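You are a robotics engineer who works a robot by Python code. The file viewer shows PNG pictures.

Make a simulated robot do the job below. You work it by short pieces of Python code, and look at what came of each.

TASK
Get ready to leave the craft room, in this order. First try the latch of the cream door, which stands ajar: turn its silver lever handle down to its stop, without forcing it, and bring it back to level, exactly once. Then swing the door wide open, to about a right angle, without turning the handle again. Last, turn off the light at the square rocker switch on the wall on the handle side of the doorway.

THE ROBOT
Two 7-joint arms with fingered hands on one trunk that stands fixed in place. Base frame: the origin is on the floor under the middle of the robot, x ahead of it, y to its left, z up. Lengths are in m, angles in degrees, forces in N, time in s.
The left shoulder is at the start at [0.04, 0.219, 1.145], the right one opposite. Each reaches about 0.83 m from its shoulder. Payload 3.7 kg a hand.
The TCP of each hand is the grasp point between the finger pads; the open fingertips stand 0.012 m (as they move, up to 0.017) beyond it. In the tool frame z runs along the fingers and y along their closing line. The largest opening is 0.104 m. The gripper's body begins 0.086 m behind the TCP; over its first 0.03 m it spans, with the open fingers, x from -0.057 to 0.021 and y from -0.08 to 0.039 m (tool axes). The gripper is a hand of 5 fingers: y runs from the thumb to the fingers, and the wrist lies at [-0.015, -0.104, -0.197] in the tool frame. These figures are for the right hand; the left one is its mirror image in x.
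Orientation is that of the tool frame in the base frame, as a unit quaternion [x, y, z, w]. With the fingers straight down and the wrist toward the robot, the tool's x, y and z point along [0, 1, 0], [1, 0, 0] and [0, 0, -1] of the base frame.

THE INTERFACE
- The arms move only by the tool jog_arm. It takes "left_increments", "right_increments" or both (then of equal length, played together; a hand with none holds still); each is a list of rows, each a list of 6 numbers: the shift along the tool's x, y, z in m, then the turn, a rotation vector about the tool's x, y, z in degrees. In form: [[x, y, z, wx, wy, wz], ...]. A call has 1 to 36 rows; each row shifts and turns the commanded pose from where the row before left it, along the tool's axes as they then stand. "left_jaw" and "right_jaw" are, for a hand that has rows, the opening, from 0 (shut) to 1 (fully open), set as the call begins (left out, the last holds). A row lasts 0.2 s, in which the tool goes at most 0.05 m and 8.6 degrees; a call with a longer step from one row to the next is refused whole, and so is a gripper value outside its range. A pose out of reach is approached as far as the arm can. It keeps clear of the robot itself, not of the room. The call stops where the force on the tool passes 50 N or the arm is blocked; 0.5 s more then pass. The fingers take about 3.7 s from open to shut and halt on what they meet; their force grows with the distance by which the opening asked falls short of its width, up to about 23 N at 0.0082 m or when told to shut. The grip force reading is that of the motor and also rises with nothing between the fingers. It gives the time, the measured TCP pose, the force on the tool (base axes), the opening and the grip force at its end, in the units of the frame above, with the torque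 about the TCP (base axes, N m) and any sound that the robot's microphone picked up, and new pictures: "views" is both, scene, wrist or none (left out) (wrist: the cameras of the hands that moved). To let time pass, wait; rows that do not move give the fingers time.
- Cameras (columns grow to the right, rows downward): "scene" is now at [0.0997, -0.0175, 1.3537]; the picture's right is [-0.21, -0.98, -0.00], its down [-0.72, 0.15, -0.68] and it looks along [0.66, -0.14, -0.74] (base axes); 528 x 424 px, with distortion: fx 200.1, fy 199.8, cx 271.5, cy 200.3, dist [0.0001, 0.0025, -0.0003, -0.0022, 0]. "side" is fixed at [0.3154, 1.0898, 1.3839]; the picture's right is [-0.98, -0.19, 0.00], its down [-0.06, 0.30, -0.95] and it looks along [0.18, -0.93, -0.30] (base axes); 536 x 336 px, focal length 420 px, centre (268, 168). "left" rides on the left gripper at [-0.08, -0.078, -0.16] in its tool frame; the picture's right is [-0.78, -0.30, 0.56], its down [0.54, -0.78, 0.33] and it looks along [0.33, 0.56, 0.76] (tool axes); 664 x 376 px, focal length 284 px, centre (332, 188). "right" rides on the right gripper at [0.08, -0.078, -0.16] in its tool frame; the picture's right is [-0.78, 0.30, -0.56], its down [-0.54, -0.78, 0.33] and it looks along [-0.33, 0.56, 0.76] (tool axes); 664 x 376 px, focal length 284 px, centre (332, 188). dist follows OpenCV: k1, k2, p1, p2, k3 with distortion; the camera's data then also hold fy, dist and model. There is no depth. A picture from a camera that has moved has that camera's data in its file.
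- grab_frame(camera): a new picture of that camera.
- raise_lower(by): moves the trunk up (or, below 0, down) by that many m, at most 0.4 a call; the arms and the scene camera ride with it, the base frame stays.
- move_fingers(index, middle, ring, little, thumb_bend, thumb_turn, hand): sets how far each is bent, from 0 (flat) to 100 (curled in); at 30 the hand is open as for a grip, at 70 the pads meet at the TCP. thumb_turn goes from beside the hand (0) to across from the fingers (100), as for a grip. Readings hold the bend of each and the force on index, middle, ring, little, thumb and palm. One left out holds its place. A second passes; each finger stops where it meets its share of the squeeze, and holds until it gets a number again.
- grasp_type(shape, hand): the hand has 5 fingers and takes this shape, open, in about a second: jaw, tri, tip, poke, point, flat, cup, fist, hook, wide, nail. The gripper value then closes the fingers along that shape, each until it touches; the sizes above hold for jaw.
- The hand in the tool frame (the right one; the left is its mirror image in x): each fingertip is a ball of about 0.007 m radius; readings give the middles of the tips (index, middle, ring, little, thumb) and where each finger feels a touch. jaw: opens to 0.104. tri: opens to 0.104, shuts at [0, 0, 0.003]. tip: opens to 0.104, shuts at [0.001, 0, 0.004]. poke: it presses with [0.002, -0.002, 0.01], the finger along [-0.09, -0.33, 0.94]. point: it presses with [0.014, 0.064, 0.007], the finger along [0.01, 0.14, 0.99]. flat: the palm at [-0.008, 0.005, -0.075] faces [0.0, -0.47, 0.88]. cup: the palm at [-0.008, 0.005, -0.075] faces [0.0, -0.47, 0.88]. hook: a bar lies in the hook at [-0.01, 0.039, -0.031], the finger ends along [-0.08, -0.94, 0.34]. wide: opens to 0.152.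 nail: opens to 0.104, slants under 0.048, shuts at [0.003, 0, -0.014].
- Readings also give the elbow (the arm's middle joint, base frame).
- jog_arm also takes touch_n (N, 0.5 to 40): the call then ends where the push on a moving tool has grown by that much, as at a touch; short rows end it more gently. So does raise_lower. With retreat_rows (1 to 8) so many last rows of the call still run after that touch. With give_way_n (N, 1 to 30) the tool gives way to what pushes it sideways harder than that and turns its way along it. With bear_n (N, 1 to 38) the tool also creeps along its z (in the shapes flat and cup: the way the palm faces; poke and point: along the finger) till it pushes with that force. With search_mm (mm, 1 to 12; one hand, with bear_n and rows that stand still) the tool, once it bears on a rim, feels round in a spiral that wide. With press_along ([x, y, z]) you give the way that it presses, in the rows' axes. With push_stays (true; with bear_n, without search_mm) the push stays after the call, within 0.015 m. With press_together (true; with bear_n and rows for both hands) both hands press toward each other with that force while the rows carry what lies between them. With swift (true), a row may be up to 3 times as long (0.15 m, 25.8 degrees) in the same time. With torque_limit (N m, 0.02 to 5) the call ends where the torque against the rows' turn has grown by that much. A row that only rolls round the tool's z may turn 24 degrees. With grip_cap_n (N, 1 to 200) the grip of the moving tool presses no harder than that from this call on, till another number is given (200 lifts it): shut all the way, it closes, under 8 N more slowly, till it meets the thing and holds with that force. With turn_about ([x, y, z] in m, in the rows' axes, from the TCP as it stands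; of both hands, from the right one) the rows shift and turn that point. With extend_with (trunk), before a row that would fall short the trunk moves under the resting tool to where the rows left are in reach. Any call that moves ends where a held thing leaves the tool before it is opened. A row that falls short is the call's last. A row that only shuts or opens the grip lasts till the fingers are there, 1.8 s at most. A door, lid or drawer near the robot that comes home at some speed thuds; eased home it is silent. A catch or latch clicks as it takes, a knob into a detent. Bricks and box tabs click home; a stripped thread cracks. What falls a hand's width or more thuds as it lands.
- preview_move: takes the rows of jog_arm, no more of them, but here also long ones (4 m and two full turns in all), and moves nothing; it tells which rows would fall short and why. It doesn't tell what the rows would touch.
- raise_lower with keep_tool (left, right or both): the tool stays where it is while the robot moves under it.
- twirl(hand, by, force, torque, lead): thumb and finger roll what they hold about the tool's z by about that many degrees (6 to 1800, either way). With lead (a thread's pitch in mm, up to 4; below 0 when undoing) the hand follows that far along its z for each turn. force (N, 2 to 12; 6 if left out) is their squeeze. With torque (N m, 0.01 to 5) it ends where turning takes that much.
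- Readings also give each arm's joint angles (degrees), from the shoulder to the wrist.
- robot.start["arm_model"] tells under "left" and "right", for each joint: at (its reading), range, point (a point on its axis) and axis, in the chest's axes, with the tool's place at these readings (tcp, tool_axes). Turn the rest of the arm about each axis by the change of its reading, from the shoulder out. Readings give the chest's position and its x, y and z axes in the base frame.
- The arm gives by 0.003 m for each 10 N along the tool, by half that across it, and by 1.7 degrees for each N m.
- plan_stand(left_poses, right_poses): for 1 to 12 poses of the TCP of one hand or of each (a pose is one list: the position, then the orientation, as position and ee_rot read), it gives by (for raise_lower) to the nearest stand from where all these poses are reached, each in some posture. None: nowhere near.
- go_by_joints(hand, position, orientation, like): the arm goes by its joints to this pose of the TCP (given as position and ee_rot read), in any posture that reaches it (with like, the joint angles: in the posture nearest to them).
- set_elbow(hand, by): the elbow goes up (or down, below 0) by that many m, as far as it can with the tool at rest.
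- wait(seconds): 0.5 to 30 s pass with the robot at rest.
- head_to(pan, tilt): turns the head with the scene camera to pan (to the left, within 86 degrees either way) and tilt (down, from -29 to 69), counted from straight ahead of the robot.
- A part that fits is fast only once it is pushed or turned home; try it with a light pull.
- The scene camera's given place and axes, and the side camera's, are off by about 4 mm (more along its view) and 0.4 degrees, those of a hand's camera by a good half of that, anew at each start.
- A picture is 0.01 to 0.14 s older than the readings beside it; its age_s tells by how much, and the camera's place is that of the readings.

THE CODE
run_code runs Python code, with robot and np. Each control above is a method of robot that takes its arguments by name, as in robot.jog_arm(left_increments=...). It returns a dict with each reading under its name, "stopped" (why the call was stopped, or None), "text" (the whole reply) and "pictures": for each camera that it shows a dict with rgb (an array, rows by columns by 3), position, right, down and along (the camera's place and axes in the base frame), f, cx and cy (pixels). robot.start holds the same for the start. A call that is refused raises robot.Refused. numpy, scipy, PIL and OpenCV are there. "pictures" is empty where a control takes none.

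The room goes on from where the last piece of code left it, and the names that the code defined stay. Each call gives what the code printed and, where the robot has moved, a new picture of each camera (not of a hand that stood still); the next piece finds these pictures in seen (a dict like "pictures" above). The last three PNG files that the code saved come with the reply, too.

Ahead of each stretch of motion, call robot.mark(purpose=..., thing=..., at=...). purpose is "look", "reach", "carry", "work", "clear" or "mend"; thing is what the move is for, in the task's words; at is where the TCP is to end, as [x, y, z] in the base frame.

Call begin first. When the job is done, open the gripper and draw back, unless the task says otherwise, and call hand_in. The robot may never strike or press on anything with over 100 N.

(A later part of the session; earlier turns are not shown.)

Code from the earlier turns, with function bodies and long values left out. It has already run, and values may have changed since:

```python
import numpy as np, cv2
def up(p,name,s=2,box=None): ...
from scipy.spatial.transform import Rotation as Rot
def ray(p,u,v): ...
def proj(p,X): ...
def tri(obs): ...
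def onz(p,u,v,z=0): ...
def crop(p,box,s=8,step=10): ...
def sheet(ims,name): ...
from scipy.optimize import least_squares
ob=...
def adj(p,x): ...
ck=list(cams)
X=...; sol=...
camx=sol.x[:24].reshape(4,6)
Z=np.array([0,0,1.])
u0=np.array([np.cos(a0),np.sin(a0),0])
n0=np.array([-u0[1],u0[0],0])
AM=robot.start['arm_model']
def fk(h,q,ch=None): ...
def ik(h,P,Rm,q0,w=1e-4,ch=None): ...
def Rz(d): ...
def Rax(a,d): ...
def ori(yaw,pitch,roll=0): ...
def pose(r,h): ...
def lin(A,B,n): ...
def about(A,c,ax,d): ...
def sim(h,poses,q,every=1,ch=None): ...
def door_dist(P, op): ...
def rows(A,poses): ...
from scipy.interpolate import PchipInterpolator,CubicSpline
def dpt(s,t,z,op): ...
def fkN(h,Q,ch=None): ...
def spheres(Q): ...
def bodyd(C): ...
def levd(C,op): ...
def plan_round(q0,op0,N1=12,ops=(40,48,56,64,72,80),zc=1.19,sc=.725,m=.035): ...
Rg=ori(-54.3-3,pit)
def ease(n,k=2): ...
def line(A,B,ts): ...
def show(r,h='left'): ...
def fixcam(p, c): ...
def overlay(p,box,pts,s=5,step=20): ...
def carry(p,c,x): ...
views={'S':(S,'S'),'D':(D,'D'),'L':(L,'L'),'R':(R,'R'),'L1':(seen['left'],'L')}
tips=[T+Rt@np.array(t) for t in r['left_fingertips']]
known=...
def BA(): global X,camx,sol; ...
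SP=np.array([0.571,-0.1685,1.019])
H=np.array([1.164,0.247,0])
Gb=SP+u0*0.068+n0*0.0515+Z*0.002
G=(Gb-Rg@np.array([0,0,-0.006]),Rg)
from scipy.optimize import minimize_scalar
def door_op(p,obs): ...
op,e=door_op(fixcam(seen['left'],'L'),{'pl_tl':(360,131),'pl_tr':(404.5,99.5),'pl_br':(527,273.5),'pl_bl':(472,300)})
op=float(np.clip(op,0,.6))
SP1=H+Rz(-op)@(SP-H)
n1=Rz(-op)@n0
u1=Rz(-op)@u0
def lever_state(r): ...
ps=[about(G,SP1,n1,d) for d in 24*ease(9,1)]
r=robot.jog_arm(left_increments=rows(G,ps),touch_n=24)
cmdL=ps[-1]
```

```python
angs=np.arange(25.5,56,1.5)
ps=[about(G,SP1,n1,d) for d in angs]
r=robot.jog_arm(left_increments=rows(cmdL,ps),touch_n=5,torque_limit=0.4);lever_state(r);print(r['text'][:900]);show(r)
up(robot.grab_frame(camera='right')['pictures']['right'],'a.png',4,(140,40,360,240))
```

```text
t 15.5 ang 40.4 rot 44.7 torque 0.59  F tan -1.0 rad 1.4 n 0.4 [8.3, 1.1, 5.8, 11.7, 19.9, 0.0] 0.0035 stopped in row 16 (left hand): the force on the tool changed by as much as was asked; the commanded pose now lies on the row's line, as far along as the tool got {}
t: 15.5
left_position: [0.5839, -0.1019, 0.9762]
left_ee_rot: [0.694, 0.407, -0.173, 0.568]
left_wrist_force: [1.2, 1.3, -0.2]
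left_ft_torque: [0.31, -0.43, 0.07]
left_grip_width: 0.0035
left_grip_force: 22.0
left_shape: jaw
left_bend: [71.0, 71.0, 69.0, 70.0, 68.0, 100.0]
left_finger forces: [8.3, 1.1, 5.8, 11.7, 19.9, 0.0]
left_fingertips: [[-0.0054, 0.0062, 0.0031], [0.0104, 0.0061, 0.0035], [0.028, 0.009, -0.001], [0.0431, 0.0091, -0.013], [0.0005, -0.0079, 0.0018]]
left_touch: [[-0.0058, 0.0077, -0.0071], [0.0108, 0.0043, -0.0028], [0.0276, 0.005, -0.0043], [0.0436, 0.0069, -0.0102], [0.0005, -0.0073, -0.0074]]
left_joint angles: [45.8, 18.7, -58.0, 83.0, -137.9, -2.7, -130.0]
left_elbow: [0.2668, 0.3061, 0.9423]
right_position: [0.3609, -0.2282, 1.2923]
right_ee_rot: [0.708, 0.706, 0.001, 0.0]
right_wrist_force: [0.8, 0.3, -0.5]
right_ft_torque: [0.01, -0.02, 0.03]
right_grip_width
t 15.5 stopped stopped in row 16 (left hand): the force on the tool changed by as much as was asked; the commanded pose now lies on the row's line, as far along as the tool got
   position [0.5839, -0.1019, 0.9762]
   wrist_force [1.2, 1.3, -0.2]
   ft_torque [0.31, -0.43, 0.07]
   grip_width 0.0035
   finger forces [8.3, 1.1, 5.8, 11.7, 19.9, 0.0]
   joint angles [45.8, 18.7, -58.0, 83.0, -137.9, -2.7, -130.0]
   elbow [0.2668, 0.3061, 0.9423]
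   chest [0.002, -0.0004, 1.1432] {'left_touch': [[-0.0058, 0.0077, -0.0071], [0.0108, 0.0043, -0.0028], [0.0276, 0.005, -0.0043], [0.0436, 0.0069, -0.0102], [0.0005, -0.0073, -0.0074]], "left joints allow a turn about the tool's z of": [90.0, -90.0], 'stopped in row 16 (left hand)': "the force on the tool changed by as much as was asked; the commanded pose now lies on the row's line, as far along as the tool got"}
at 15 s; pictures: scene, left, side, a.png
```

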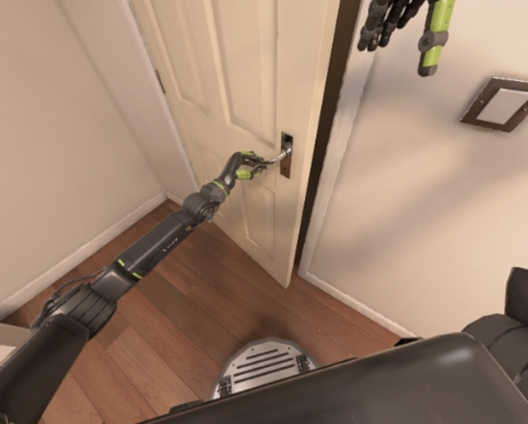

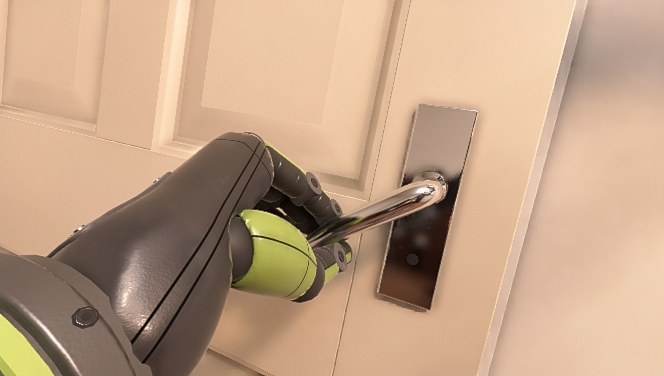

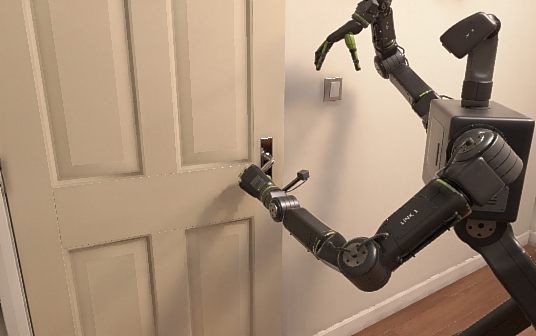

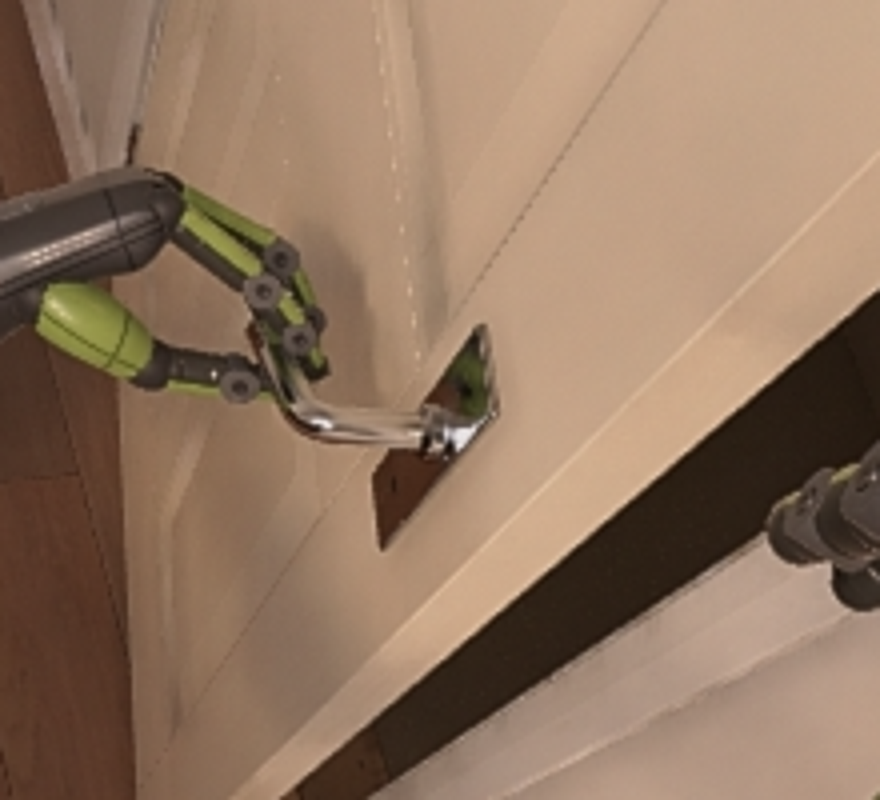

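```python
def get_cmd(h,r):
    key=h+' fingertips at the last pose, as now bent (base frame)'
    f=lambda v:np.array(robot.preview_move(**{h+'_increments':[list(v)+[0,0,0]]})[key]).mean(0)
    c=f([0,0,0]);M=np.stack([(f(-e*.9)-c)/-.9 for e in np.eye(3)],1);U,_,V=np.linalg.svd(M);M=U@V
    return c-M@np.array(r[h+'_fingertips']).mean(0),M
C=get_cmd('left',r)
ac=np.degrees(Rot.from_matrix(C[1]@G[1].T).as_rotvec()@n1);print(C[0],ac,about(G,SP1,n1,ac)[0])
assert 38<ac<50 and np.linalg.norm(C[0]-about(G,SP1,n1,ac)[0])<.006
ps=[about(G,SP1,n1,ac+(1.0-ac)*t) for t in ease(12,2)]
robot.mark(purpose='work',thing='silver lever handle',at=ps[-1][0].tolist())
r=robot.jog_arm(left_increments=rows(C,ps));lever_state(r);show(r);cmdL=ps[-1]
up(robot.grab_frame(camera='right')['pictures']['right'],'a.png',4,(140,40,360,240))
```

```text
[ 0.5837 -0.1009  0.9733] 46.35011609160998 [ 0.5815 -0.1039  0.9696]
t 19.1 ang 1.9 rot 0.7 torque 0.04  F tan 2.5 rad 0.3 n -0.9 [7.8, 0.8, 3.6, 5.7, 20.9, 0.1] 0.0025 None {'heard': 'thud'}
t 19.1 stopped None
   position [0.5986, -0.0928, 1.016]
   wrist_force [0.7, -0.6, -2.5]
   ft_torque [0.08, -0.2, -0.1]
   grip_width 0.0025
   finger forces [7.8, 0.8, 3.6, 5.7, 20.9, 0.1]
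   joint angles [60.5, 24.1, -68.9, 84.3, -152.8, -5.5, -143.7]
   elbow [0.3023, 0.3331, 1.0052]
   chest [0.0035, -0.0004, 1.1441] {'left_touch': [[-0.0053, 0.0068, -0.0072], [0.0112, 0.0044, -0.0025], [0.027, 0.0052, -0.0031], [0.0424, 0.0034, -0.0116], [0.001, -0.0078, -0.0085]], "left joints allow a turn about the tool's z of": [90.0, -40.0], 'heard': 'thud'}
at 19 s; pictures: scene, left, side, a.png
```

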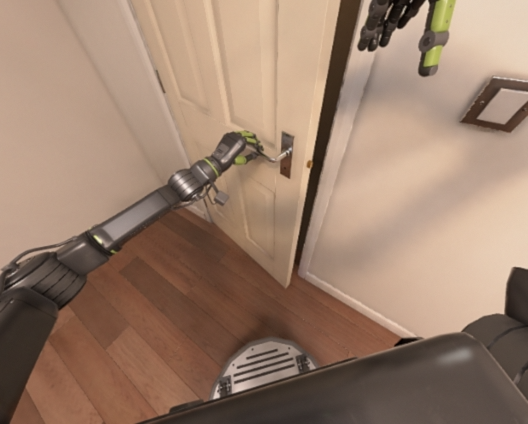

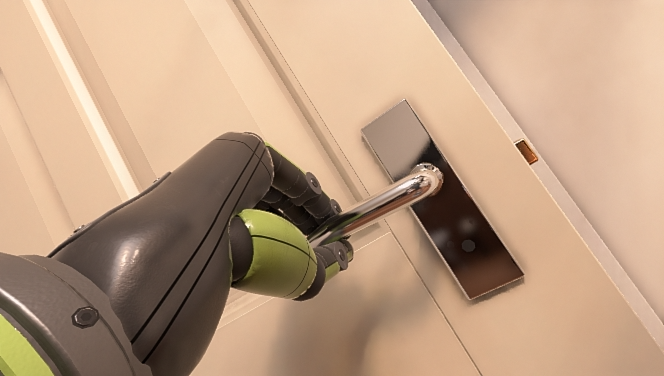

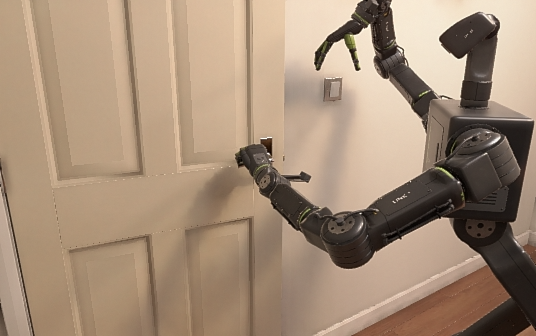

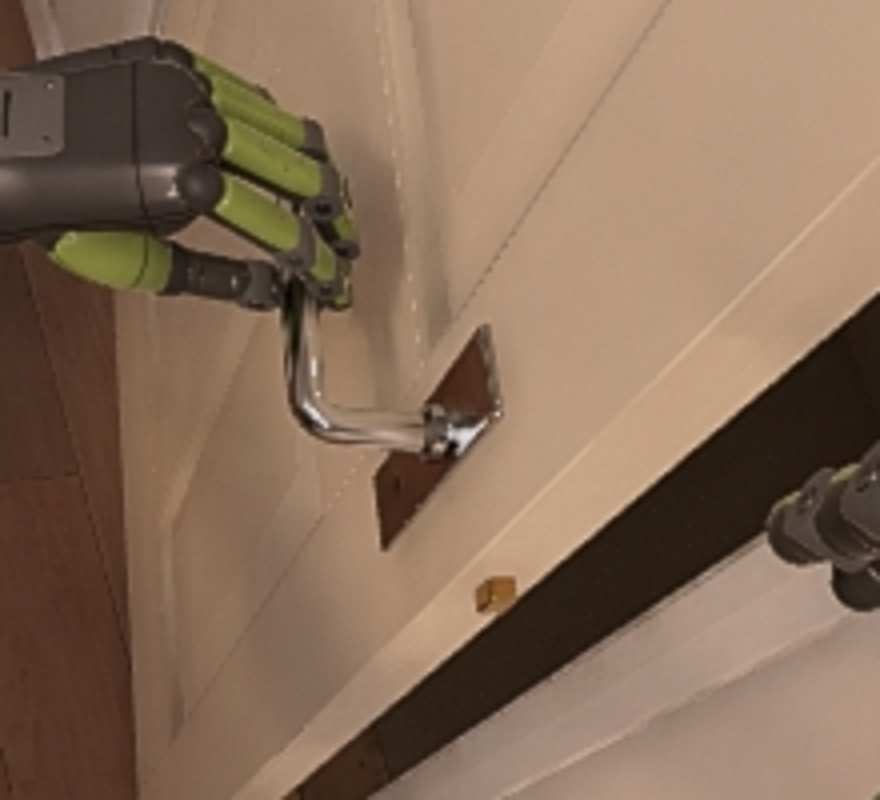

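```python
ps=[about(cmdL,H,Z,-33*t) for t in ease(24,5)]
rw=rows(cmdL,ps)
pv=robot.preview_move(left_increments=rw)['text'];print(pv)
if pv.startswith('every'):
    robot.mark(purpose='work',thing='cream door',at=ps[-1][0].tolist())
    r=robot.jog_arm(left_increments=rw);show(r);cmdL=ps[-1];print(cmdL[0])
    R2=robot.grab_frame(camera='right')['pictures']['right'];up(R2,'a.png',1)
```

```text
every row is in reach
left fingertips at the last pose, as now bent (base frame): [[0.5, 0.265, 1.02], [0.516, 0.265, 1.02], [0.532, 0.267, 1.025], [0.548, 0.278, 1.029], [0.505, 0.272, 1.01]]
t 24.3 stopped None
   position [0.5061, 0.2728, 1.0169]
   wrist_force [4.0, -0.6, -6.1]
   ft_torque [-0.06, -0.1, -0.03]
   grip_width 0.0027
   finger forces [6.6, 0.6, 3.1, 4.2, 20.0, 0.0]
   joint angles [86.3, 52.8, -112.8, 52.1, -158.2, -96.3, -110.3]
   elbow [0.2456, 0.4593, 1.1229]
   chest [0.0046, 0.0007, 1.1444] {'left_touch': [[-0.0065, 0.0069, -0.0083], [0.0111, 0.0034, -0.0031], [0.0276, 0.0049, -0.0042], [0.0427, 0.0033, -0.0108], [0.0014, -0.0072, -0.0082]], "left joints allow a turn about the tool's z of": [20.0, -70.0]}
[0.5058 0.2709 1.017 ]
at 24 s; pictures: scene, right, left, side, a.png
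```

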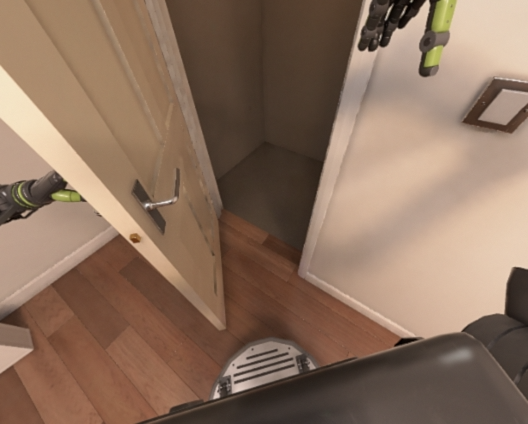

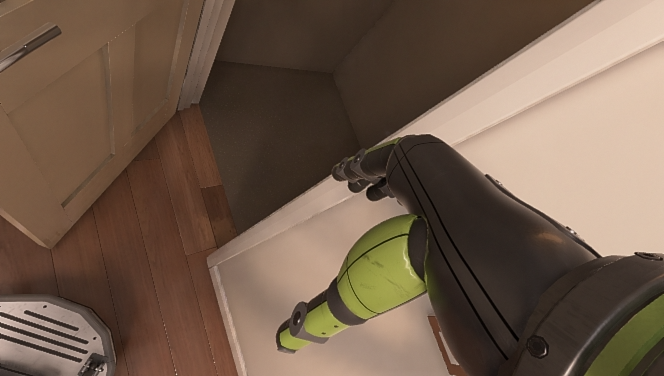

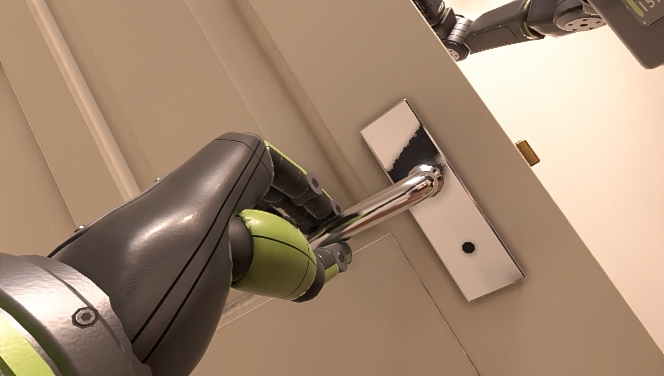

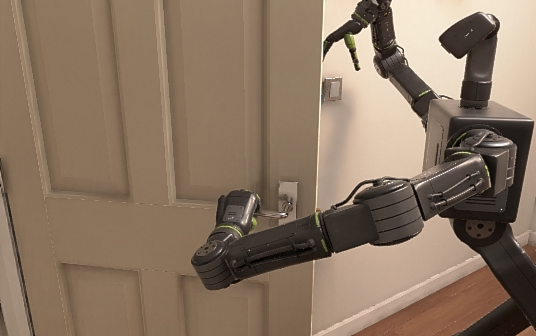

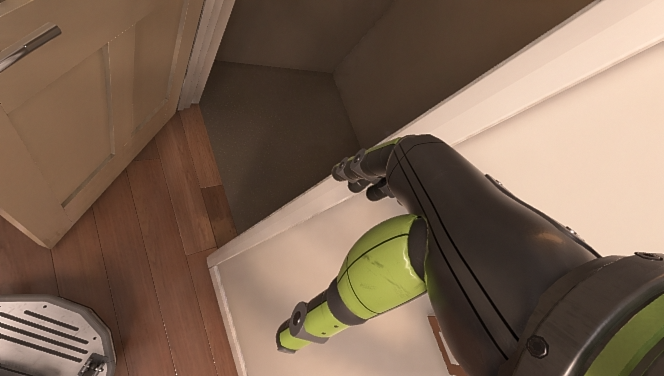

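```python
op0=33.2
S2=fixcam(seen['scene'],'S')
ed=[dpt(s,t,z,op0) for z in(.01,.5,.9,1.1,1.2,1.25) for s,t in((.786,0),(.786,-.04))]+[dpt(s,-.04,1.25,op0) for s in(.74,.69)]
overlay(S2,(0,0,330,350),ed,s=3,step=50).save('a.png')
HS=np.array([[.011,.029,.004,.007],[-.006,.029,.003,.007],[.028,.029,0,.007],[.042,.03,-.012,.007],[0,-.029,.003,.007],[-.012,.045,-.045,.012],[.047,.045,-.05,.012],[0,-.04,-.06,.018],[.015,-.02,-.11,.04],[.015,-.07,-.153,.04],[-.08,-.078,-.16,.03],[.015,-.104,-.197,.045]])
def plan2(q0,op0,N1=11,N2=8,zc=1.26,sc=.735,m=.035,init=None):
    rg=np.array(AM['left']['range'],float);N=N1+N2;OP=np.r_[[op0]*N1,np.linspace(op0,80,N2+1)[1:]]
    U=np.array([Rz(-o)@u0 for o in OP]);Nn=np.array([Rz(-o)@n0 for o in OP]);tg=np.array([dpt(sc,-.048,zc,o) for o in OP])
    def dists(C):
        d=C-H;s=-np.einsum('nki,ni->nk',d,U);t=np.einsum('nki,ni->nk',d,Nn)
        dx=s-.787;dy=np.maximum(t,-.04-t)
        dd=np.where((dx<0)&(dy<0),np.maximum(dx,dy),np.hypot(np.maximum(dx,0),np.maximum(dy,0)))
        lv=np.linalg.norm(np.maximum(np.abs(np.stack([s,t,d[...,2]],-1)-[.67,-.02,1.02])-[.07,.087,.012],0),axis=-1)
        return dd,lv
    mm=np.full((N,len(HS)+3),m);mm[N1-1:,:4]=-.003;mm[N1-1:,4:7]=.008;mm[N1-1:,7:9]=.02
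    def f(x):
        Q=np.r_[[q0],x.reshape(N,7)];T,Rt,C,rad=spheres(Q);dd,lv=dists(C[1:])
        return np.concatenate([np.diff(Q,axis=0).ravel()*.002,np.diff(Q,2,axis=0).ravel()*.004,np.diff(T,axis=0).ravel()*2,np.diff(T,2,axis=0).ravel()*2,np.diff(Rt,axis=0).ravel()*.2,np.diff(Rt,2,axis=0).ravel()*.2,
          ((C[N1:,0]-tg[N1-1:])*20).ravel(),(np.minimum(dd-rad-mm,0)*20).ravel(),(np.minimum(lv-rad-.03,0)*20).ravel(),(np.minimum(bodyd(C[1:])-rad-.05,0)*20).ravel()])
    K=np.array([q0,[115,82,-127,100,-153,-89,-123],[126,82,-111,133,-140,-35,-116],[134,58,-91,133,-120,32,-130],[136,33,-101,125,-122,90,-130],[136,50,-110,130,-135,90,-130],[115,65,-105,55,-150,30,-110]])
    Q0=np.stack([np.interp(np.arange(1,N+1),[0,2,4.5,7.5,N1,N1+3,N],K[:,j]) for j in range(7)],1)
    s=least_squares(f,np.clip(Q0,rg[:,0]+9,rg[:,1]-9).ravel(),bounds=(np.tile(rg[:,0]+8,N),np.tile(rg[:,1]-8,N)),max_nfev=150,x_scale=10)
    Q=s.x.reshape(N,7);T,Rt,C,rad=spheres(Q);dd,lv=dists(C);print('cost',s.cost)
    for i in range(N):print(i,round(OP[i]),np.round(Q[i]),np.round(T[i],3),'z',np.round(Rt[i][:,2],2),'y',np.round(Rt[i][:,1],2),'door',round((dd[i]-rad).min(),3),'body',round((bodyd(C[i])-rad).min(),3))
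    return Q,[(T[i],Rot.from_matrix(Rt[i]).as_matrix()) for i in range(N)]
CH=np.array([.003,0,1.1444])
B=(cmdL[0]-cmdL[1][:,2]*.04+np.array([-.015,0,0]),cmdL[1])
q=sim('left',[B],np.array(r['left_joint angles']))
PL={}
for zc in(1.22,1.30):
    Q,pp=plan2(q,op0,zc=zc);PL[zc]=pp
    print(robot.preview_move(left_increments=rows(cmdL,[B]+pp))['text'])
```

```text
0 [0.491 0.306 1.036] [  88.   56. -113.   50. -159. -101. -107.] err 0.0 0.0 elb [0.24 0.47 1.13] wr [0.51 0.53 1.04]
cost 0.2557238388356
0 33 [  99.   70. -119.   74. -156.  -93. -118.] [0.437 0.301 1.085] z [ 0.1  -0.93 -0.36] y [-0.13 -0.37  0.92] door 0.064 body 0.294
1 33 [ 110.   82. -124.   94. -155.  -85. -127.] [0.383 0.28  1.124] z [ 0.21 -0.95 -0.25] y [-0.26 -0.3   0.92] door 0.049 body 0.254
2 33 [ 121.   93. -128.  111. -156.  -75. -133.] [0.339 0.247 1.159] z [ 0.31 -0.94 -0.14] y [-0.38 -0.26  0.89] door 0.034 body 0.191
3 33 [ 132.   95. -132.  124. -156.  -60. -138.] [0.321 0.193 1.19 ] z [ 0.39 -0.91 -0.12] y [-0.45 -0.3   0.84] door 0.034 body 0.143
4 33 [ 143.   89. -134.  132. -152.  -40. -140.] [0.332 0.137 1.217] z [ 0.49 -0.85 -0.2 ] y [-0.42 -0.43  0.8 ] door 0.035 body 0.125
5 33 [ 153.   77. -134.  136. -142.  -19. -141.] [0.353 0.09  1.239] z [ 0.6  -0.72 -0.35] y [-0.3  -0.61  0.74] door 0.035 body 0.082
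6 33 [ 159.   63. -130.  136. -128.    3. -141.] [0.38  0.059 1.249] z [ 0.7  -0.49 -0.52] y [-0.08 -0.77  0.63] door 0.034 body 0.062
7 33 [ 162.   52. -122.  136. -114.   28. -140.] [0.394 0.06  1.243] z [ 0.75 -0.17 -0.64] y [ 0.22 -0.85  0.48] door 0.053 body 0.063
8 33 [ 162.   41. -115.  132. -102.   52. -138.] [0.4   0.079 1.232] z [ 0.68  0.18 -0.71] y [ 0.53 -0.79  0.31] door 0.064 body 0.07
9 33 [ 161.   30. -113.  127.  -93.   73. -136.] [0.398 0.112 1.222] z [ 0.5   0.5  -0.71] y [ 0.78 -0.61  0.13] door 0.035 body 0.061
10 33 [ 159.   25. -116.  122.  -89.   89. -136.] [0.396 0.166 1.214] z [ 0.26  0.73 -0.63] y [ 0.94 -0.35 -0.01] door -0.004 body 0.08
11 39 [ 158.   28. -121.  121.  -92.   99. -137.] [0.397 0.235 1.215] z [ 0.07  0.83 -0.56] y [ 0.99 -0.12 -0.05] door -0.004 body 0.117
12 45 [ 157.   35. -127.  121.  -99.  104. -140.] [0.402 0.306 1.214] z [-0.06  0.86 -0.51] y [ 1.    0.03 -0.05] door -0.004 body 0.152
13 51 [ 156.   43. -133.  118. -109.  106. -145.] [0.414 0.378 1.213] z [-0.14  0.86 -0.49] y [ 0.99  0.15 -0.03] door -0.003 body 0.176
14 57 [ 154.   50. -137.  112. -119.  103. -151.] [0.434 0.449 1.212] z [-0.2   0.85 -0.49] y [0.97 0.23 0.01] door -0.003 body 0.212
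15 62 [ 151.   55. -139.  103. -128.   97. -156.] [0.461 0.518 1.211] z [-0.22  0.85 -0.48] y [0.96 0.28 0.05] door -0.002 body 0.251
16 68 [ 146.   57. -139.   90. -135.   87. -160.] [0.495 0.586 1.209] z [-0.22  0.85 -0.47] y [0.95 0.3  0.1 ] door -0.0 body 0.27
17 74 [ 138.   56. -138.   74. -138.   74. -163.] [0.535 0.65  1.208] z [-0.19  0.87 -0.45] y [0.94 0.29 0.15] door 0.001 body 0.266
18 80 [ 128.   52. -136.   54. -139.   56. -164.] [0.58  0.711 1.205] z [-0.13  0.9  -0.41] y [0.95 0.24 0.22] door 0.002 body 0.257
every row is in reach
left fingertips at the last pose, as now bent (base frame): [[0.585, 0.712, 1.201], [0.58, 0.718, 1.215], [0.579, 0.721, 1.233], [0.574, 0.715, 1.251], [0.571, 0.71, 1.204]]
cost 0.2510000186759135
0 33 [  98.   70. -117.   74. -156.  -92. -116.] [0.443 0.298 1.089] z [ 0.1  -0.93 -0.36] y [-0.1  -0.37  0.92] door 0.061 body 0.293
1 33 [ 108.   82. -119.   93. -156.  -82. -122.] [0.394 0.28  1.135] z [ 0.22 -0.94 -0.26] y [-0.22 -0.31  0.93] door 0.047 body 0.263
2 33 [ 117.   93. -120.  110. -156.  -71. -127.] [0.35  0.255 1.178] z [ 0.33 -0.93 -0.17] y [-0.32 -0.28  0.9 ] door 0.035 body 0.205
3 33 [ 127.   99. -121.  123. -156.  -57. -130.] [0.324 0.216 1.218] z [ 0.43 -0.89 -0.11] y [-0.4  -0.3   0.87] door 0.034 body 0.161
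4 33 [ 137.   96. -122.  132. -152.  -39. -132.] [0.324 0.167 1.256] z [ 0.52 -0.84 -0.12] y [-0.39 -0.37  0.84] door 0.035 body 0.13
5 33 [ 147.   86. -122.  136. -144.  -18. -132.] [0.344 0.122 1.288] z [ 0.63 -0.75 -0.22] y [-0.28 -0.48  0.83] door 0.035 body 0.084
6 33 [ 155.   73. -119.  136. -132.    6. -131.] [0.374 0.093 1.31 ] z [ 0.73 -0.57 -0.38] y [-0.05 -0.6   0.8 ] door 0.034 body 0.071
7 33 [ 160.   60. -114.  135. -121.   34. -128.] [0.394 0.087 1.311] z [ 0.8  -0.26 -0.54] y [ 0.26 -0.66  0.71] door 0.038 body 0.08
8 33 [ 162.   45. -109.  131. -111.   60. -123.] [0.407 0.096 1.303] z [ 0.76  0.1  -0.64] y [ 0.57 -0.58  0.58] door 0.05 body 0.062
9 33 [ 162.   30. -108.  124. -103.   82. -119.] [0.411 0.116 1.292] z [ 0.6   0.44 -0.67] y [ 0.8  -0.38  0.47] door 0.035 body 0.05
10 33 [ 161.   21. -112.  118.  -98.   98. -117.] [0.406 0.155 1.284] z [ 0.37  0.68 -0.63] y [ 0.91 -0.12  0.4 ] door -0.006 body 0.062
11 39 [ 161.   26. -119.  118. -100.  106. -120.] [0.403 0.228 1.284] z [ 0.19  0.78 -0.6 ] y [0.93 0.05 0.37] door -0.004 body 0.098
12 45 [ 162.   35. -124.  118. -105.  107. -125.] [0.408 0.302 1.284] z [ 0.09  0.79 -0.61] y [0.92 0.16 0.34] door -0.004 body 0.144
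13 51 [ 162.   43. -130.  114. -113.  106. -132.] [0.42  0.374 1.285] z [ 0.01  0.78 -0.63] y [0.9  0.26 0.34] door -0.003 body 0.191
14 57 [ 161.   50. -134.  107. -120.  102. -138.] [0.44  0.445 1.285] z [-0.04  0.76 -0.65] y [0.88 0.33 0.33] door -0.002 body 0.227
15 62 [ 159.   53. -138.   97. -125.   94. -144.] [0.467 0.515 1.285] z [-0.06  0.75 -0.66] y [0.86 0.38 0.34] door -0.001 body 0.258
16 68 [ 154.   54. -139.   84. -129.   83. -149.] [0.501 0.582 1.285] z [-0.06  0.75 -0.66] y [0.84 0.39 0.37] door 0.001 body 0.267
17 74 [ 146.   53. -139.   67. -130.   69. -153.] [0.541 0.647 1.284] z [-0.02  0.77 -0.64] y [0.83 0.37 0.41] door 0.001 body 0.261
18 80 [ 135.   49. -137.   47. -130.   51. -156.] [0.586 0.708 1.281] z [ 0.05  0.81 -0.58] y [0.82 0.3  0.48] door 0.002 body 0.251
every row is in reach
left fingertips at the last pose, as now bent (base frame): [[0.592, 0.708, 1.278], [0.583, 0.716, 1.289], [0.576, 0.723, 1.305], [0.565, 0.72, 1.321], [0.578, 0.707, 1.277]]
at 24 s; pictures: scene, side, a.png
```

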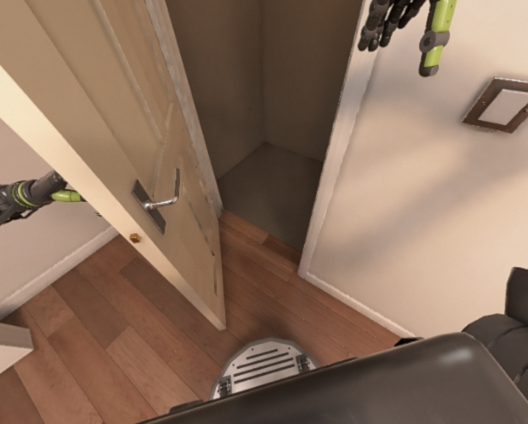

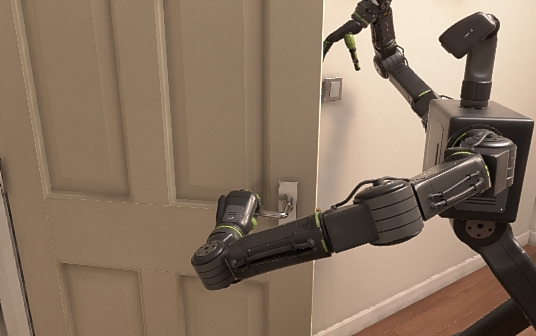

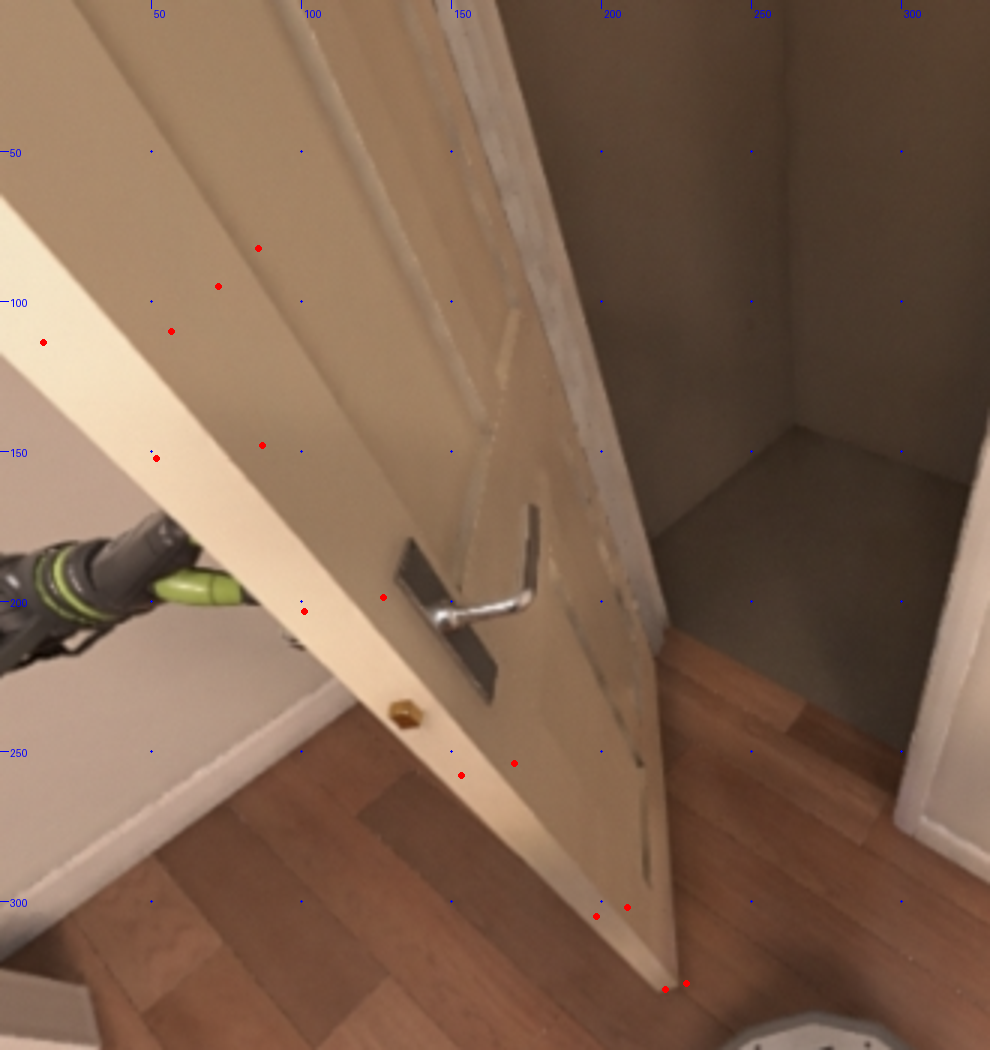

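```python
def dco(P,op):
    d=P-H;return np.round([-(d@(Rz(-op)@u0)),d@(Rz(-op)@n0),d[2]],4)
Pc,e=tri([(S2,226.3,328.7),(fixcam(R2,'R'),50.5,248.5)]);print(dco(Pc,op0),e)
Pc,e=tri([(S2,177.5,168.5),(fixcam(R2,'R'),60,30)]);print('outer lever tip',dco(Pc,op0),e)
TF,TB=.007,-.029
def plan2(q0,op0,N1=11,N2=8,zc=1.26,sc=.725,m=.042):
    rg=np.array(AM['left']['range'],float);N=N1+N2;OP=np.r_[[op0]*N1,np.linspace(op0,80,N2+1)[1:]]
    U=np.array([Rz(-o)@u0 for o in OP]);Nn=np.array([Rz(-o)@n0 for o in OP]);tg=np.array([dpt(sc,TB-.008,zc,o) for o in OP])
    def dists(C):
        d=C-H;s=-np.einsum('nki,ni->nk',d,U);t=np.einsum('nki,ni->nk',d,Nn)
        dx=s-.787;dy=np.maximum(t-TF,TB-t)
        dd=np.where((dx<0)&(dy<0),np.maximum(dx,dy),np.hypot(np.maximum(dx,0),np.maximum(dy,0)))
        lv=np.linalg.norm(np.maximum(np.abs(np.stack([s,t,d[...,2]],-1)-[.67,-.012,1.02])-[.07,.085,.012],0),axis=-1)
        return dd,lv
    mm=np.full((N,len(HS)+3),m);mm[N1-1:,:4]=-.003;mm[N1-1:,4:7]=.008;mm[N1-1:,7:9]=.02;mm[N1-2,:7]=.025
    def f(x):
        Q=np.r_[[q0],x.reshape(N,7)];T,Rt,C,rad=spheres(Q);dd,lv=dists(C[1:])
        return np.concatenate([np.diff(Q,axis=0).ravel()*.002,np.diff(Q,2,axis=0).ravel()*.004,np.diff(T,axis=0).ravel()*2,np.diff(T,2,axis=0).ravel()*2,np.diff(Rt,axis=0).ravel()*.2,np.diff(Rt,2,axis=0).ravel()*.2,
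          np.minimum((Rt[N1:,:,2]*Nn[N1-1:]).sum(1)-np.linspace(.65,.82,N2+1),0)*3,
          ((C[N1:,0]-tg[N1-1:])*20).ravel(),(np.minimum(dd-rad-mm,0)*20).ravel(),(np.minimum(lv-rad-.03,0)*20).ravel(),(np.minimum(bodyd(C[1:])-rad-.05,0)*20).ravel()])
    K=np.array([q0,[115,82,-127,100,-153,-89,-123],[126,82,-111,133,-140,-35,-116],[134,58,-91,133,-120,32,-130],[136,33,-101,125,-122,90,-130],[136,50,-110,130,-135,90,-130],[115,65,-105,55,-150,30,-110]])
    Q0=np.stack([np.interp(np.arange(1,N+1),[0,2,4.5,7.5,N1,N1+3,N],K[:,j]) for j in range(7)],1)
    s=least_squares(f,np.clip(Q0,rg[:,0]+9,rg[:,1]-9).ravel(),bounds=(np.tile(rg[:,0]+8,N),np.tile(rg[:,1]-8,N)),max_nfev=200,x_scale=10)
    Q=s.x.reshape(N,7);T,Rt,C,rad=spheres(Q);dd,lv=dists(C);print('cost',s.cost)
    for i in range(N):print(i,round(OP[i]),np.round(Q[i]),np.round(T[i],3),'z',np.round(Rt[i][:,2],2),'y',np.round(Rt[i][:,1],2),'door',round((dd[i]-rad).min(),3),'body',round((bodyd(C[i])-rad).min(),3))
    return Q,[(T[i],Rot.from_matrix(Rt[i]).as_matrix()) for i in range(N)]
Q,pp=plan2(q,op0,zc=1.23)
from scipy.spatial.transform import RotationSpline
def spline(keys):
    d=[0]+[np.hypot(np.linalg.norm(b[0]-a[0])/.05,np.degrees(Rot.from_matrix(a[1].T@b[1]).magnitude())/8.6) for a,b in zip(keys,keys[1:])]
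    s=np.cumsum(d);cs=CubicSpline(s,[k[0] for k in keys],bc_type='natural')
    qs=Rot.from_matrix([k[1] for k in keys]).as_quat()
    for i in range(1,len(qs)):
        if qs[i]@qs[i-1]<0:qs[i]*=-1
    cq=CubicSpline(s,qs,bc_type='natural')
    return (lambda t:(cs(t*s[-1]),Rot.from_quat(cq(t*s[-1])).as_matrix())),s
nn=Rz(-op0)@n0
PP=(pp[10][0]-nn*.012,pp[10][1])
f1,s1=spline([cmdL,B]+pp[:10]+[PP]);ps1=[f1(t) for t in ease(30,3)]
f2,s2=spline([PP]+pp[11:]);ps2=[f2(t) for t in ease(34,6)]
def chk(h,A,ps):
    rw=rows(A,ps);a=np.array(rw);print('max step',np.linalg.norm(a[:,:3],axis=1).max().round(4),np.linalg.norm(a[:,3:],axis=1).max().round(2))
    t=robot.preview_move(**{h+'_increments':rw})['text'];print(t);return rw,t.startswith('every')
chk('left',cmdL,ps1);chk('left',cmdL,ps1+ps2[8::5]);
print([round(float((door_dist(P+HS[:,:3]@M.T-nn*.008,op0)-HS[:,3]).min()),3) for P,M in ps1])
```

```text
[ 0.7819 -0.0207 -0.0094] [array([-0.3, -0.1]), array([0.3, 0.4])]
outer lever tip [ 0.6079 -0.0872  1.0173] [array([0.9, 0.4]), array([-1.3, -1.8])]
cost 0.2682540537867537
0 33 [  99.   71. -117.   76. -156.  -93. -117.] [0.43  0.298 1.092] z [ 0.09 -0.93 -0.34] y [-0.14 -0.35  0.93] door 0.055 body 0.295
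1 33 [ 110.   85. -121.   97. -156.  -84. -125.] [0.37  0.279 1.14 ] z [ 0.2  -0.95 -0.22] y [-0.28 -0.27  0.92] door 0.042 body 0.243
2 33 [ 121.   95. -124.  113. -156.  -74. -130.] [0.324 0.246 1.182] z [ 0.3  -0.95 -0.12] y [-0.4  -0.24  0.89] door 0.041 body 0.18
3 33 [ 133.   97. -126.  126. -156.  -57. -132.] [0.314 0.194 1.22 ] z [ 0.4  -0.91 -0.11] y [-0.44 -0.3   0.85] door 0.042 body 0.143
4 33 [ 144.   91. -128.  133. -152.  -36. -133.] [0.327 0.141 1.253] z [ 0.51 -0.84 -0.19] y [-0.4  -0.42  0.81] door 0.042 body 0.118
5 33 [ 154.   79. -127.  136. -143.  -13. -132.] [0.352 0.096 1.28 ] z [ 0.64 -0.7  -0.32] y [-0.25 -0.58  0.77] door 0.041 body 0.072
6 33 [ 160.   64. -123.  136. -131.   12. -130.] [0.383 0.069 1.289] z [ 0.75 -0.45 -0.48] y [ 0.01 -0.72  0.7 ] door 0.041 body 0.068
7 33 [ 162.   52. -117.  136. -121.   39. -125.] [0.403 0.072 1.276] z [ 0.79 -0.13 -0.6 ] y [ 0.34 -0.73  0.6 ] door 0.056 body 0.077
8 33 [ 162.   38. -113.  134. -113.   63. -118.] [0.412 0.092 1.255] z [ 0.71  0.22 -0.67] y [ 0.64 -0.6   0.49] door 0.067 body 0.066
9 33 [ 160.   26. -114.  129. -105.   83. -111.] [0.415 0.122 1.232] z [ 0.54  0.51 -0.67] y [ 0.84 -0.36  0.4 ] door 0.041 body 0.055
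10 33 [ 156.   19. -118.  125. -101.   98. -107.] [0.415 0.166 1.215] z [ 0.32  0.71 -0.62] y [ 0.93 -0.1   0.36] door -0.005 body 0.08
11 39 [ 155.   25. -124.  126. -104.  105. -108.] [0.414 0.239 1.214] z [ 0.18  0.79 -0.58] y [0.93 0.06 0.37] door -0.004 body 0.116
12 45 [ 156.   35. -130.  127. -113.  107. -112.] [0.42  0.312 1.213] z [ 0.1   0.81 -0.57] y [0.91 0.15 0.38] door -0.004 body 0.133
13 51 [ 156.   47. -135.  125. -124.  105. -120.] [0.433 0.384 1.213] z [ 0.07  0.81 -0.58] y [0.89 0.21 0.4 ] door -0.003 body 0.161
14 57 [ 156.   59. -138.  120. -136.   99. -129.] [0.453 0.455 1.212] z [ 0.08  0.81 -0.59] y [0.87 0.23 0.43] door -0.002 body 0.2
15 62 [ 154.   67. -139.  112. -146.   89. -137.] [0.48  0.525 1.211] z [ 0.11  0.81 -0.58] y [0.86 0.22 0.47] door -0.0 body 0.243
16 68 [ 150.   71. -139.  101. -152.   74. -141.] [0.514 0.592 1.21 ] z [ 0.16  0.82 -0.55] y [0.85 0.17 0.5 ] door 0.001 body 0.285
17 74 [ 144.   71. -137.   86. -156.   55. -143.] [0.554 0.657 1.209] z [ 0.24  0.83 -0.5 ] y [0.84 0.09 0.54] door 0.001 body 0.296
18 80 [ 133.   66. -136.   64. -156.   33. -142.] [0.598 0.717 1.208] z [ 0.32  0.83 -0.46] y [ 0.83 -0.01  0.55] door 0.002 body 0.285
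max step 0.0393 7.81
every row is in reach
left fingertips at the last pose, as now bent (base frame): [[0.422, 0.151, 1.211], [0.419, 0.162, 1.222], [0.418, 0.171, 1.238], [0.409, 0.173, 1.255], [0.408, 0.156, 1.212]]
max step 0.1154 14.39
every row is in reach
left fingertips at the last pose, as now bent (base frame): [[0.604, 0.716, 1.206], [0.597, 0.724, 1.217], [0.591, 0.731, 1.234], [0.579, 0.729, 1.249], [0.59, 0.719, 1.204]]
[0.031, 0.051, 0.066, 0.063, 0.053, 0.046, 0.042, 0.041, 0.042, 0.042, 0.044, 0.04, 0.045, 0.044, 0.043, 0.04, 0.041, 0.045, 0.05, 0.055, 0.059, 0.063, 0.065, 0.057, 0.049, 0.037, 0.024, 0.014, 0.007, 0.004]
at 24 s; pictures: scene, side
```

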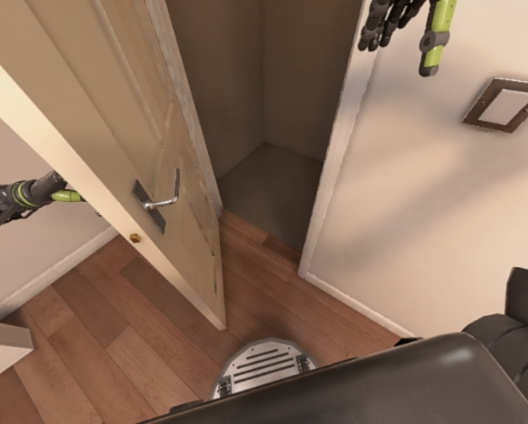

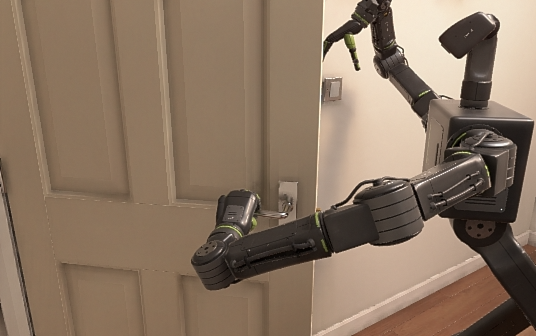

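```python
la=cmdL[0]+cmdL[1]@[-.068,0,-.013];lb=cmdL[0]+cmdL[1]@[.052,-.004,-.006]
def segd(P,a,b):
    t=np.clip((P-a)@(b-a)/((b-a)@(b-a)),0,1);return np.linalg.norm(P-a-t*(b-a))
cl=[round(min(segd(P+M@h[:3],la,lb)-h[3]-.008 for h in HS),3) for P,M in [f1(t) for t in np.linspace(0,.2,21)]];print(cl)
assert min(cl)>.008
robot.mark(purpose='clear',thing='silver lever handle',at=B[0].tolist())
r=robot.jog_arm(left_increments=[[0]*6],left_jaw=0.42);show(r)
assert r['left_grip_width']>.036
robot.mark(purpose='reach',thing='cream door',at=PP[0].tolist())
r=robot.jog_arm(left_increments=rows(cmdL,ps1));show(r);cmdL=ps1[-1];print(cmdL[0])
```

```text
[np.float64(0.014), np.float64(0.013), np.float64(0.016), np.float64(0.021), np.float64(0.026), np.float64(0.029), np.float64(0.03), np.float64(0.03), np.float64(0.029), np.float64(0.028), np.float64(0.027), np.float64(0.028), np.float64(0.03), np.float64(0.034), np.float64(0.039), np.float64(0.046), np.float64(0.053), np.float64(0.06), np.float64(0.068), np.float64(0.076), np.float64(0.084)]
t 26.8 stopped None
   position [0.5061, 0.2709, 1.0159]
   wrist_force [-0.6, 0.0, -0.1]
   ft_torque [-0.01, -0.02, -0.02]
   grip_width 0.0433
   finger forces [0.0, 0.0, 0.0, 0.1, 0.0, 0.0]
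   joint angles [85.8, 52.4, -112.8, 51.7, -158.0, -96.1, -110.4]
   elbow [0.2473, 0.4616, 1.1228]
   chest [0.0039, -0.0001, 1.1439] {'left_mean force': [0.87, 0.14, -1.66], 'right_mean force': [-0.06, 0.12, 0.09], "left joints allow a turn about the tool's z of": [20.0, -70.0]}
t 34.0 stopped None
   position [0.4158, 0.1525, 1.2151]
   wrist_force [-0.4, 0.4, -0.1]
   ft_torque [0.02, 0.0, -0.03]
   grip_width 0.0433
   finger forces [0.1, 0.1, 0.0, 0.1, 0.0, 0.1]
   joint angles [154.3, 18.1, -115.2, 123.5, -101.0, 99.9, -106.7]
   elbow [0.1791, 0.2985, 1.4168]
   chest [0.0011, -0.0008, 1.1449] {"left joints allow a turn about the tool's z of": [50.0, -90.0]}
[0.416  0.1545 1.2148]
at 34 s; pictures: scene, left, side
```

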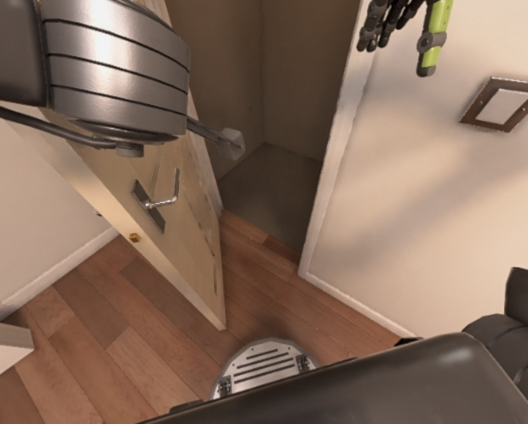

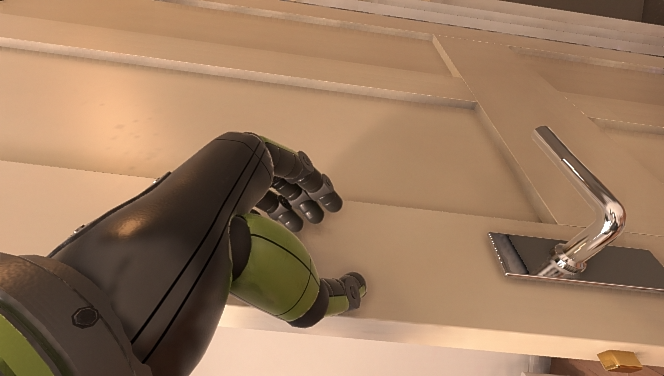

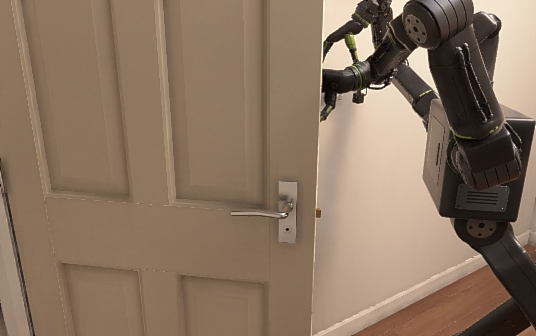

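```python
OPS=np.r_[op0-1,np.linspace(op0,80,9)[1:]]
t_of=lambda o:np.interp(o,OPS,s2/s2[-1])
def ramp(n,a,b):
    v=np.minimum(1,np.minimum(np.arange(1,n+1)/a,np.arange(n,0,-1)/b));return np.cumsum(v)/v.sum()
ps=[f2(t*t_of(62)) for t in ramp(28,8,9)]
rw,ok=chk('left',cmdL,ps)
if ok:
    robot.mark(purpose='work',thing='cream door',at=f2(1)[0].tolist())
    r=robot.jog_arm(left_increments=rw);show(r);cmdL=ps[-1];print(cmdL[0])
```

```text
max step 0.0197 2.05
every row is in reach
left fingertips at the last pose, as now bent (base frame): [[0.504, 0.525, 1.219], [0.497, 0.534, 1.231], [0.489, 0.541, 1.245], [0.481, 0.539, 1.262], [0.451, 0.515, 1.197]]
t 40.5 stopped None
   position [0.4759, 0.5196, 1.2135]
   wrist_force [-0.3, 0.0, -0.4]
   ft_torque [0.02, 0.0, -0.05]
   grip_width 0.0432
   finger forces [0.0, 0.0, 0.0, 0.0, 0.0, 0.1]
   joint angles [145.6, 69.5, -127.0, 112.8, -147.4, 92.8, -141.1]
   elbow [0.1166, 0.51, 1.2392]
   chest [0.0006, 0.0013, 1.143] {"left joints allow a turn about the tool's z of": [30.0, -50.0]}
[0.478  0.5195 1.2115]
at 41 s; pictures: scene, left, side
```

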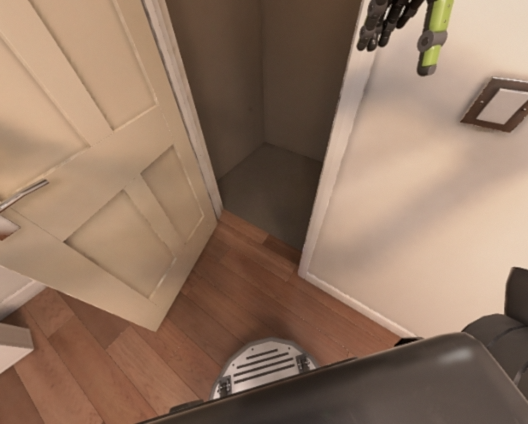

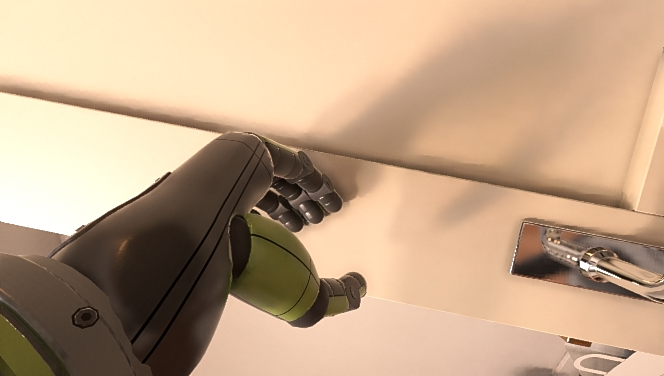

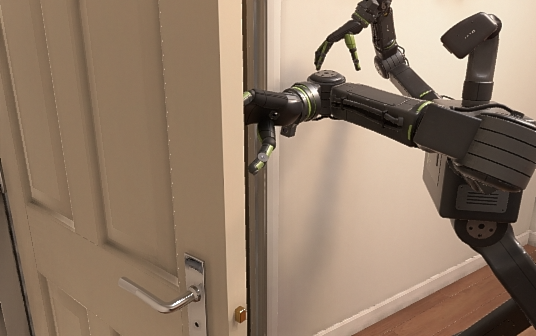

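```python
S3=fixcam(seen['scene'],'S')
w=np.array([onz(S3,u+.5,v+.5)[:2] for u,v in[(305,279),(400,337),(168,199),(205,220)]]);d=np.linalg.svd(w-w.mean(0))[2][0];WA=np.degrees(np.arctan2(d[1],d[0]))%180;print('wall',WA)
def dang(p,a,b):
    A_,B_=onz(p,a[0]+.5,a[1]+.5,.008),onz(p,b[0]+.5,b[1]+.5,.008);d=A_-B_
    return WA+180-np.degrees(np.arctan2(d[1],d[0]))%360,A_,B_
print(dang(S3,(155.5,331),(217.5,222)))
overlay(S3,(100,200,260,350),[dpt(s,TB,.008,62) for s in(0,.2,.4,.6,.785)]+[dpt(.785,TB,z,62) for z in(.1,.3,.5)],s=6).save('a.png')
```

```text
wall 45.19902557528666
(np.float64(73.17957931363563), array([0.4528, 0.5776, 0.008 ]), array([1.1513, 0.2065, 0.008 ]))
at 41 s; pictures: a.png
```

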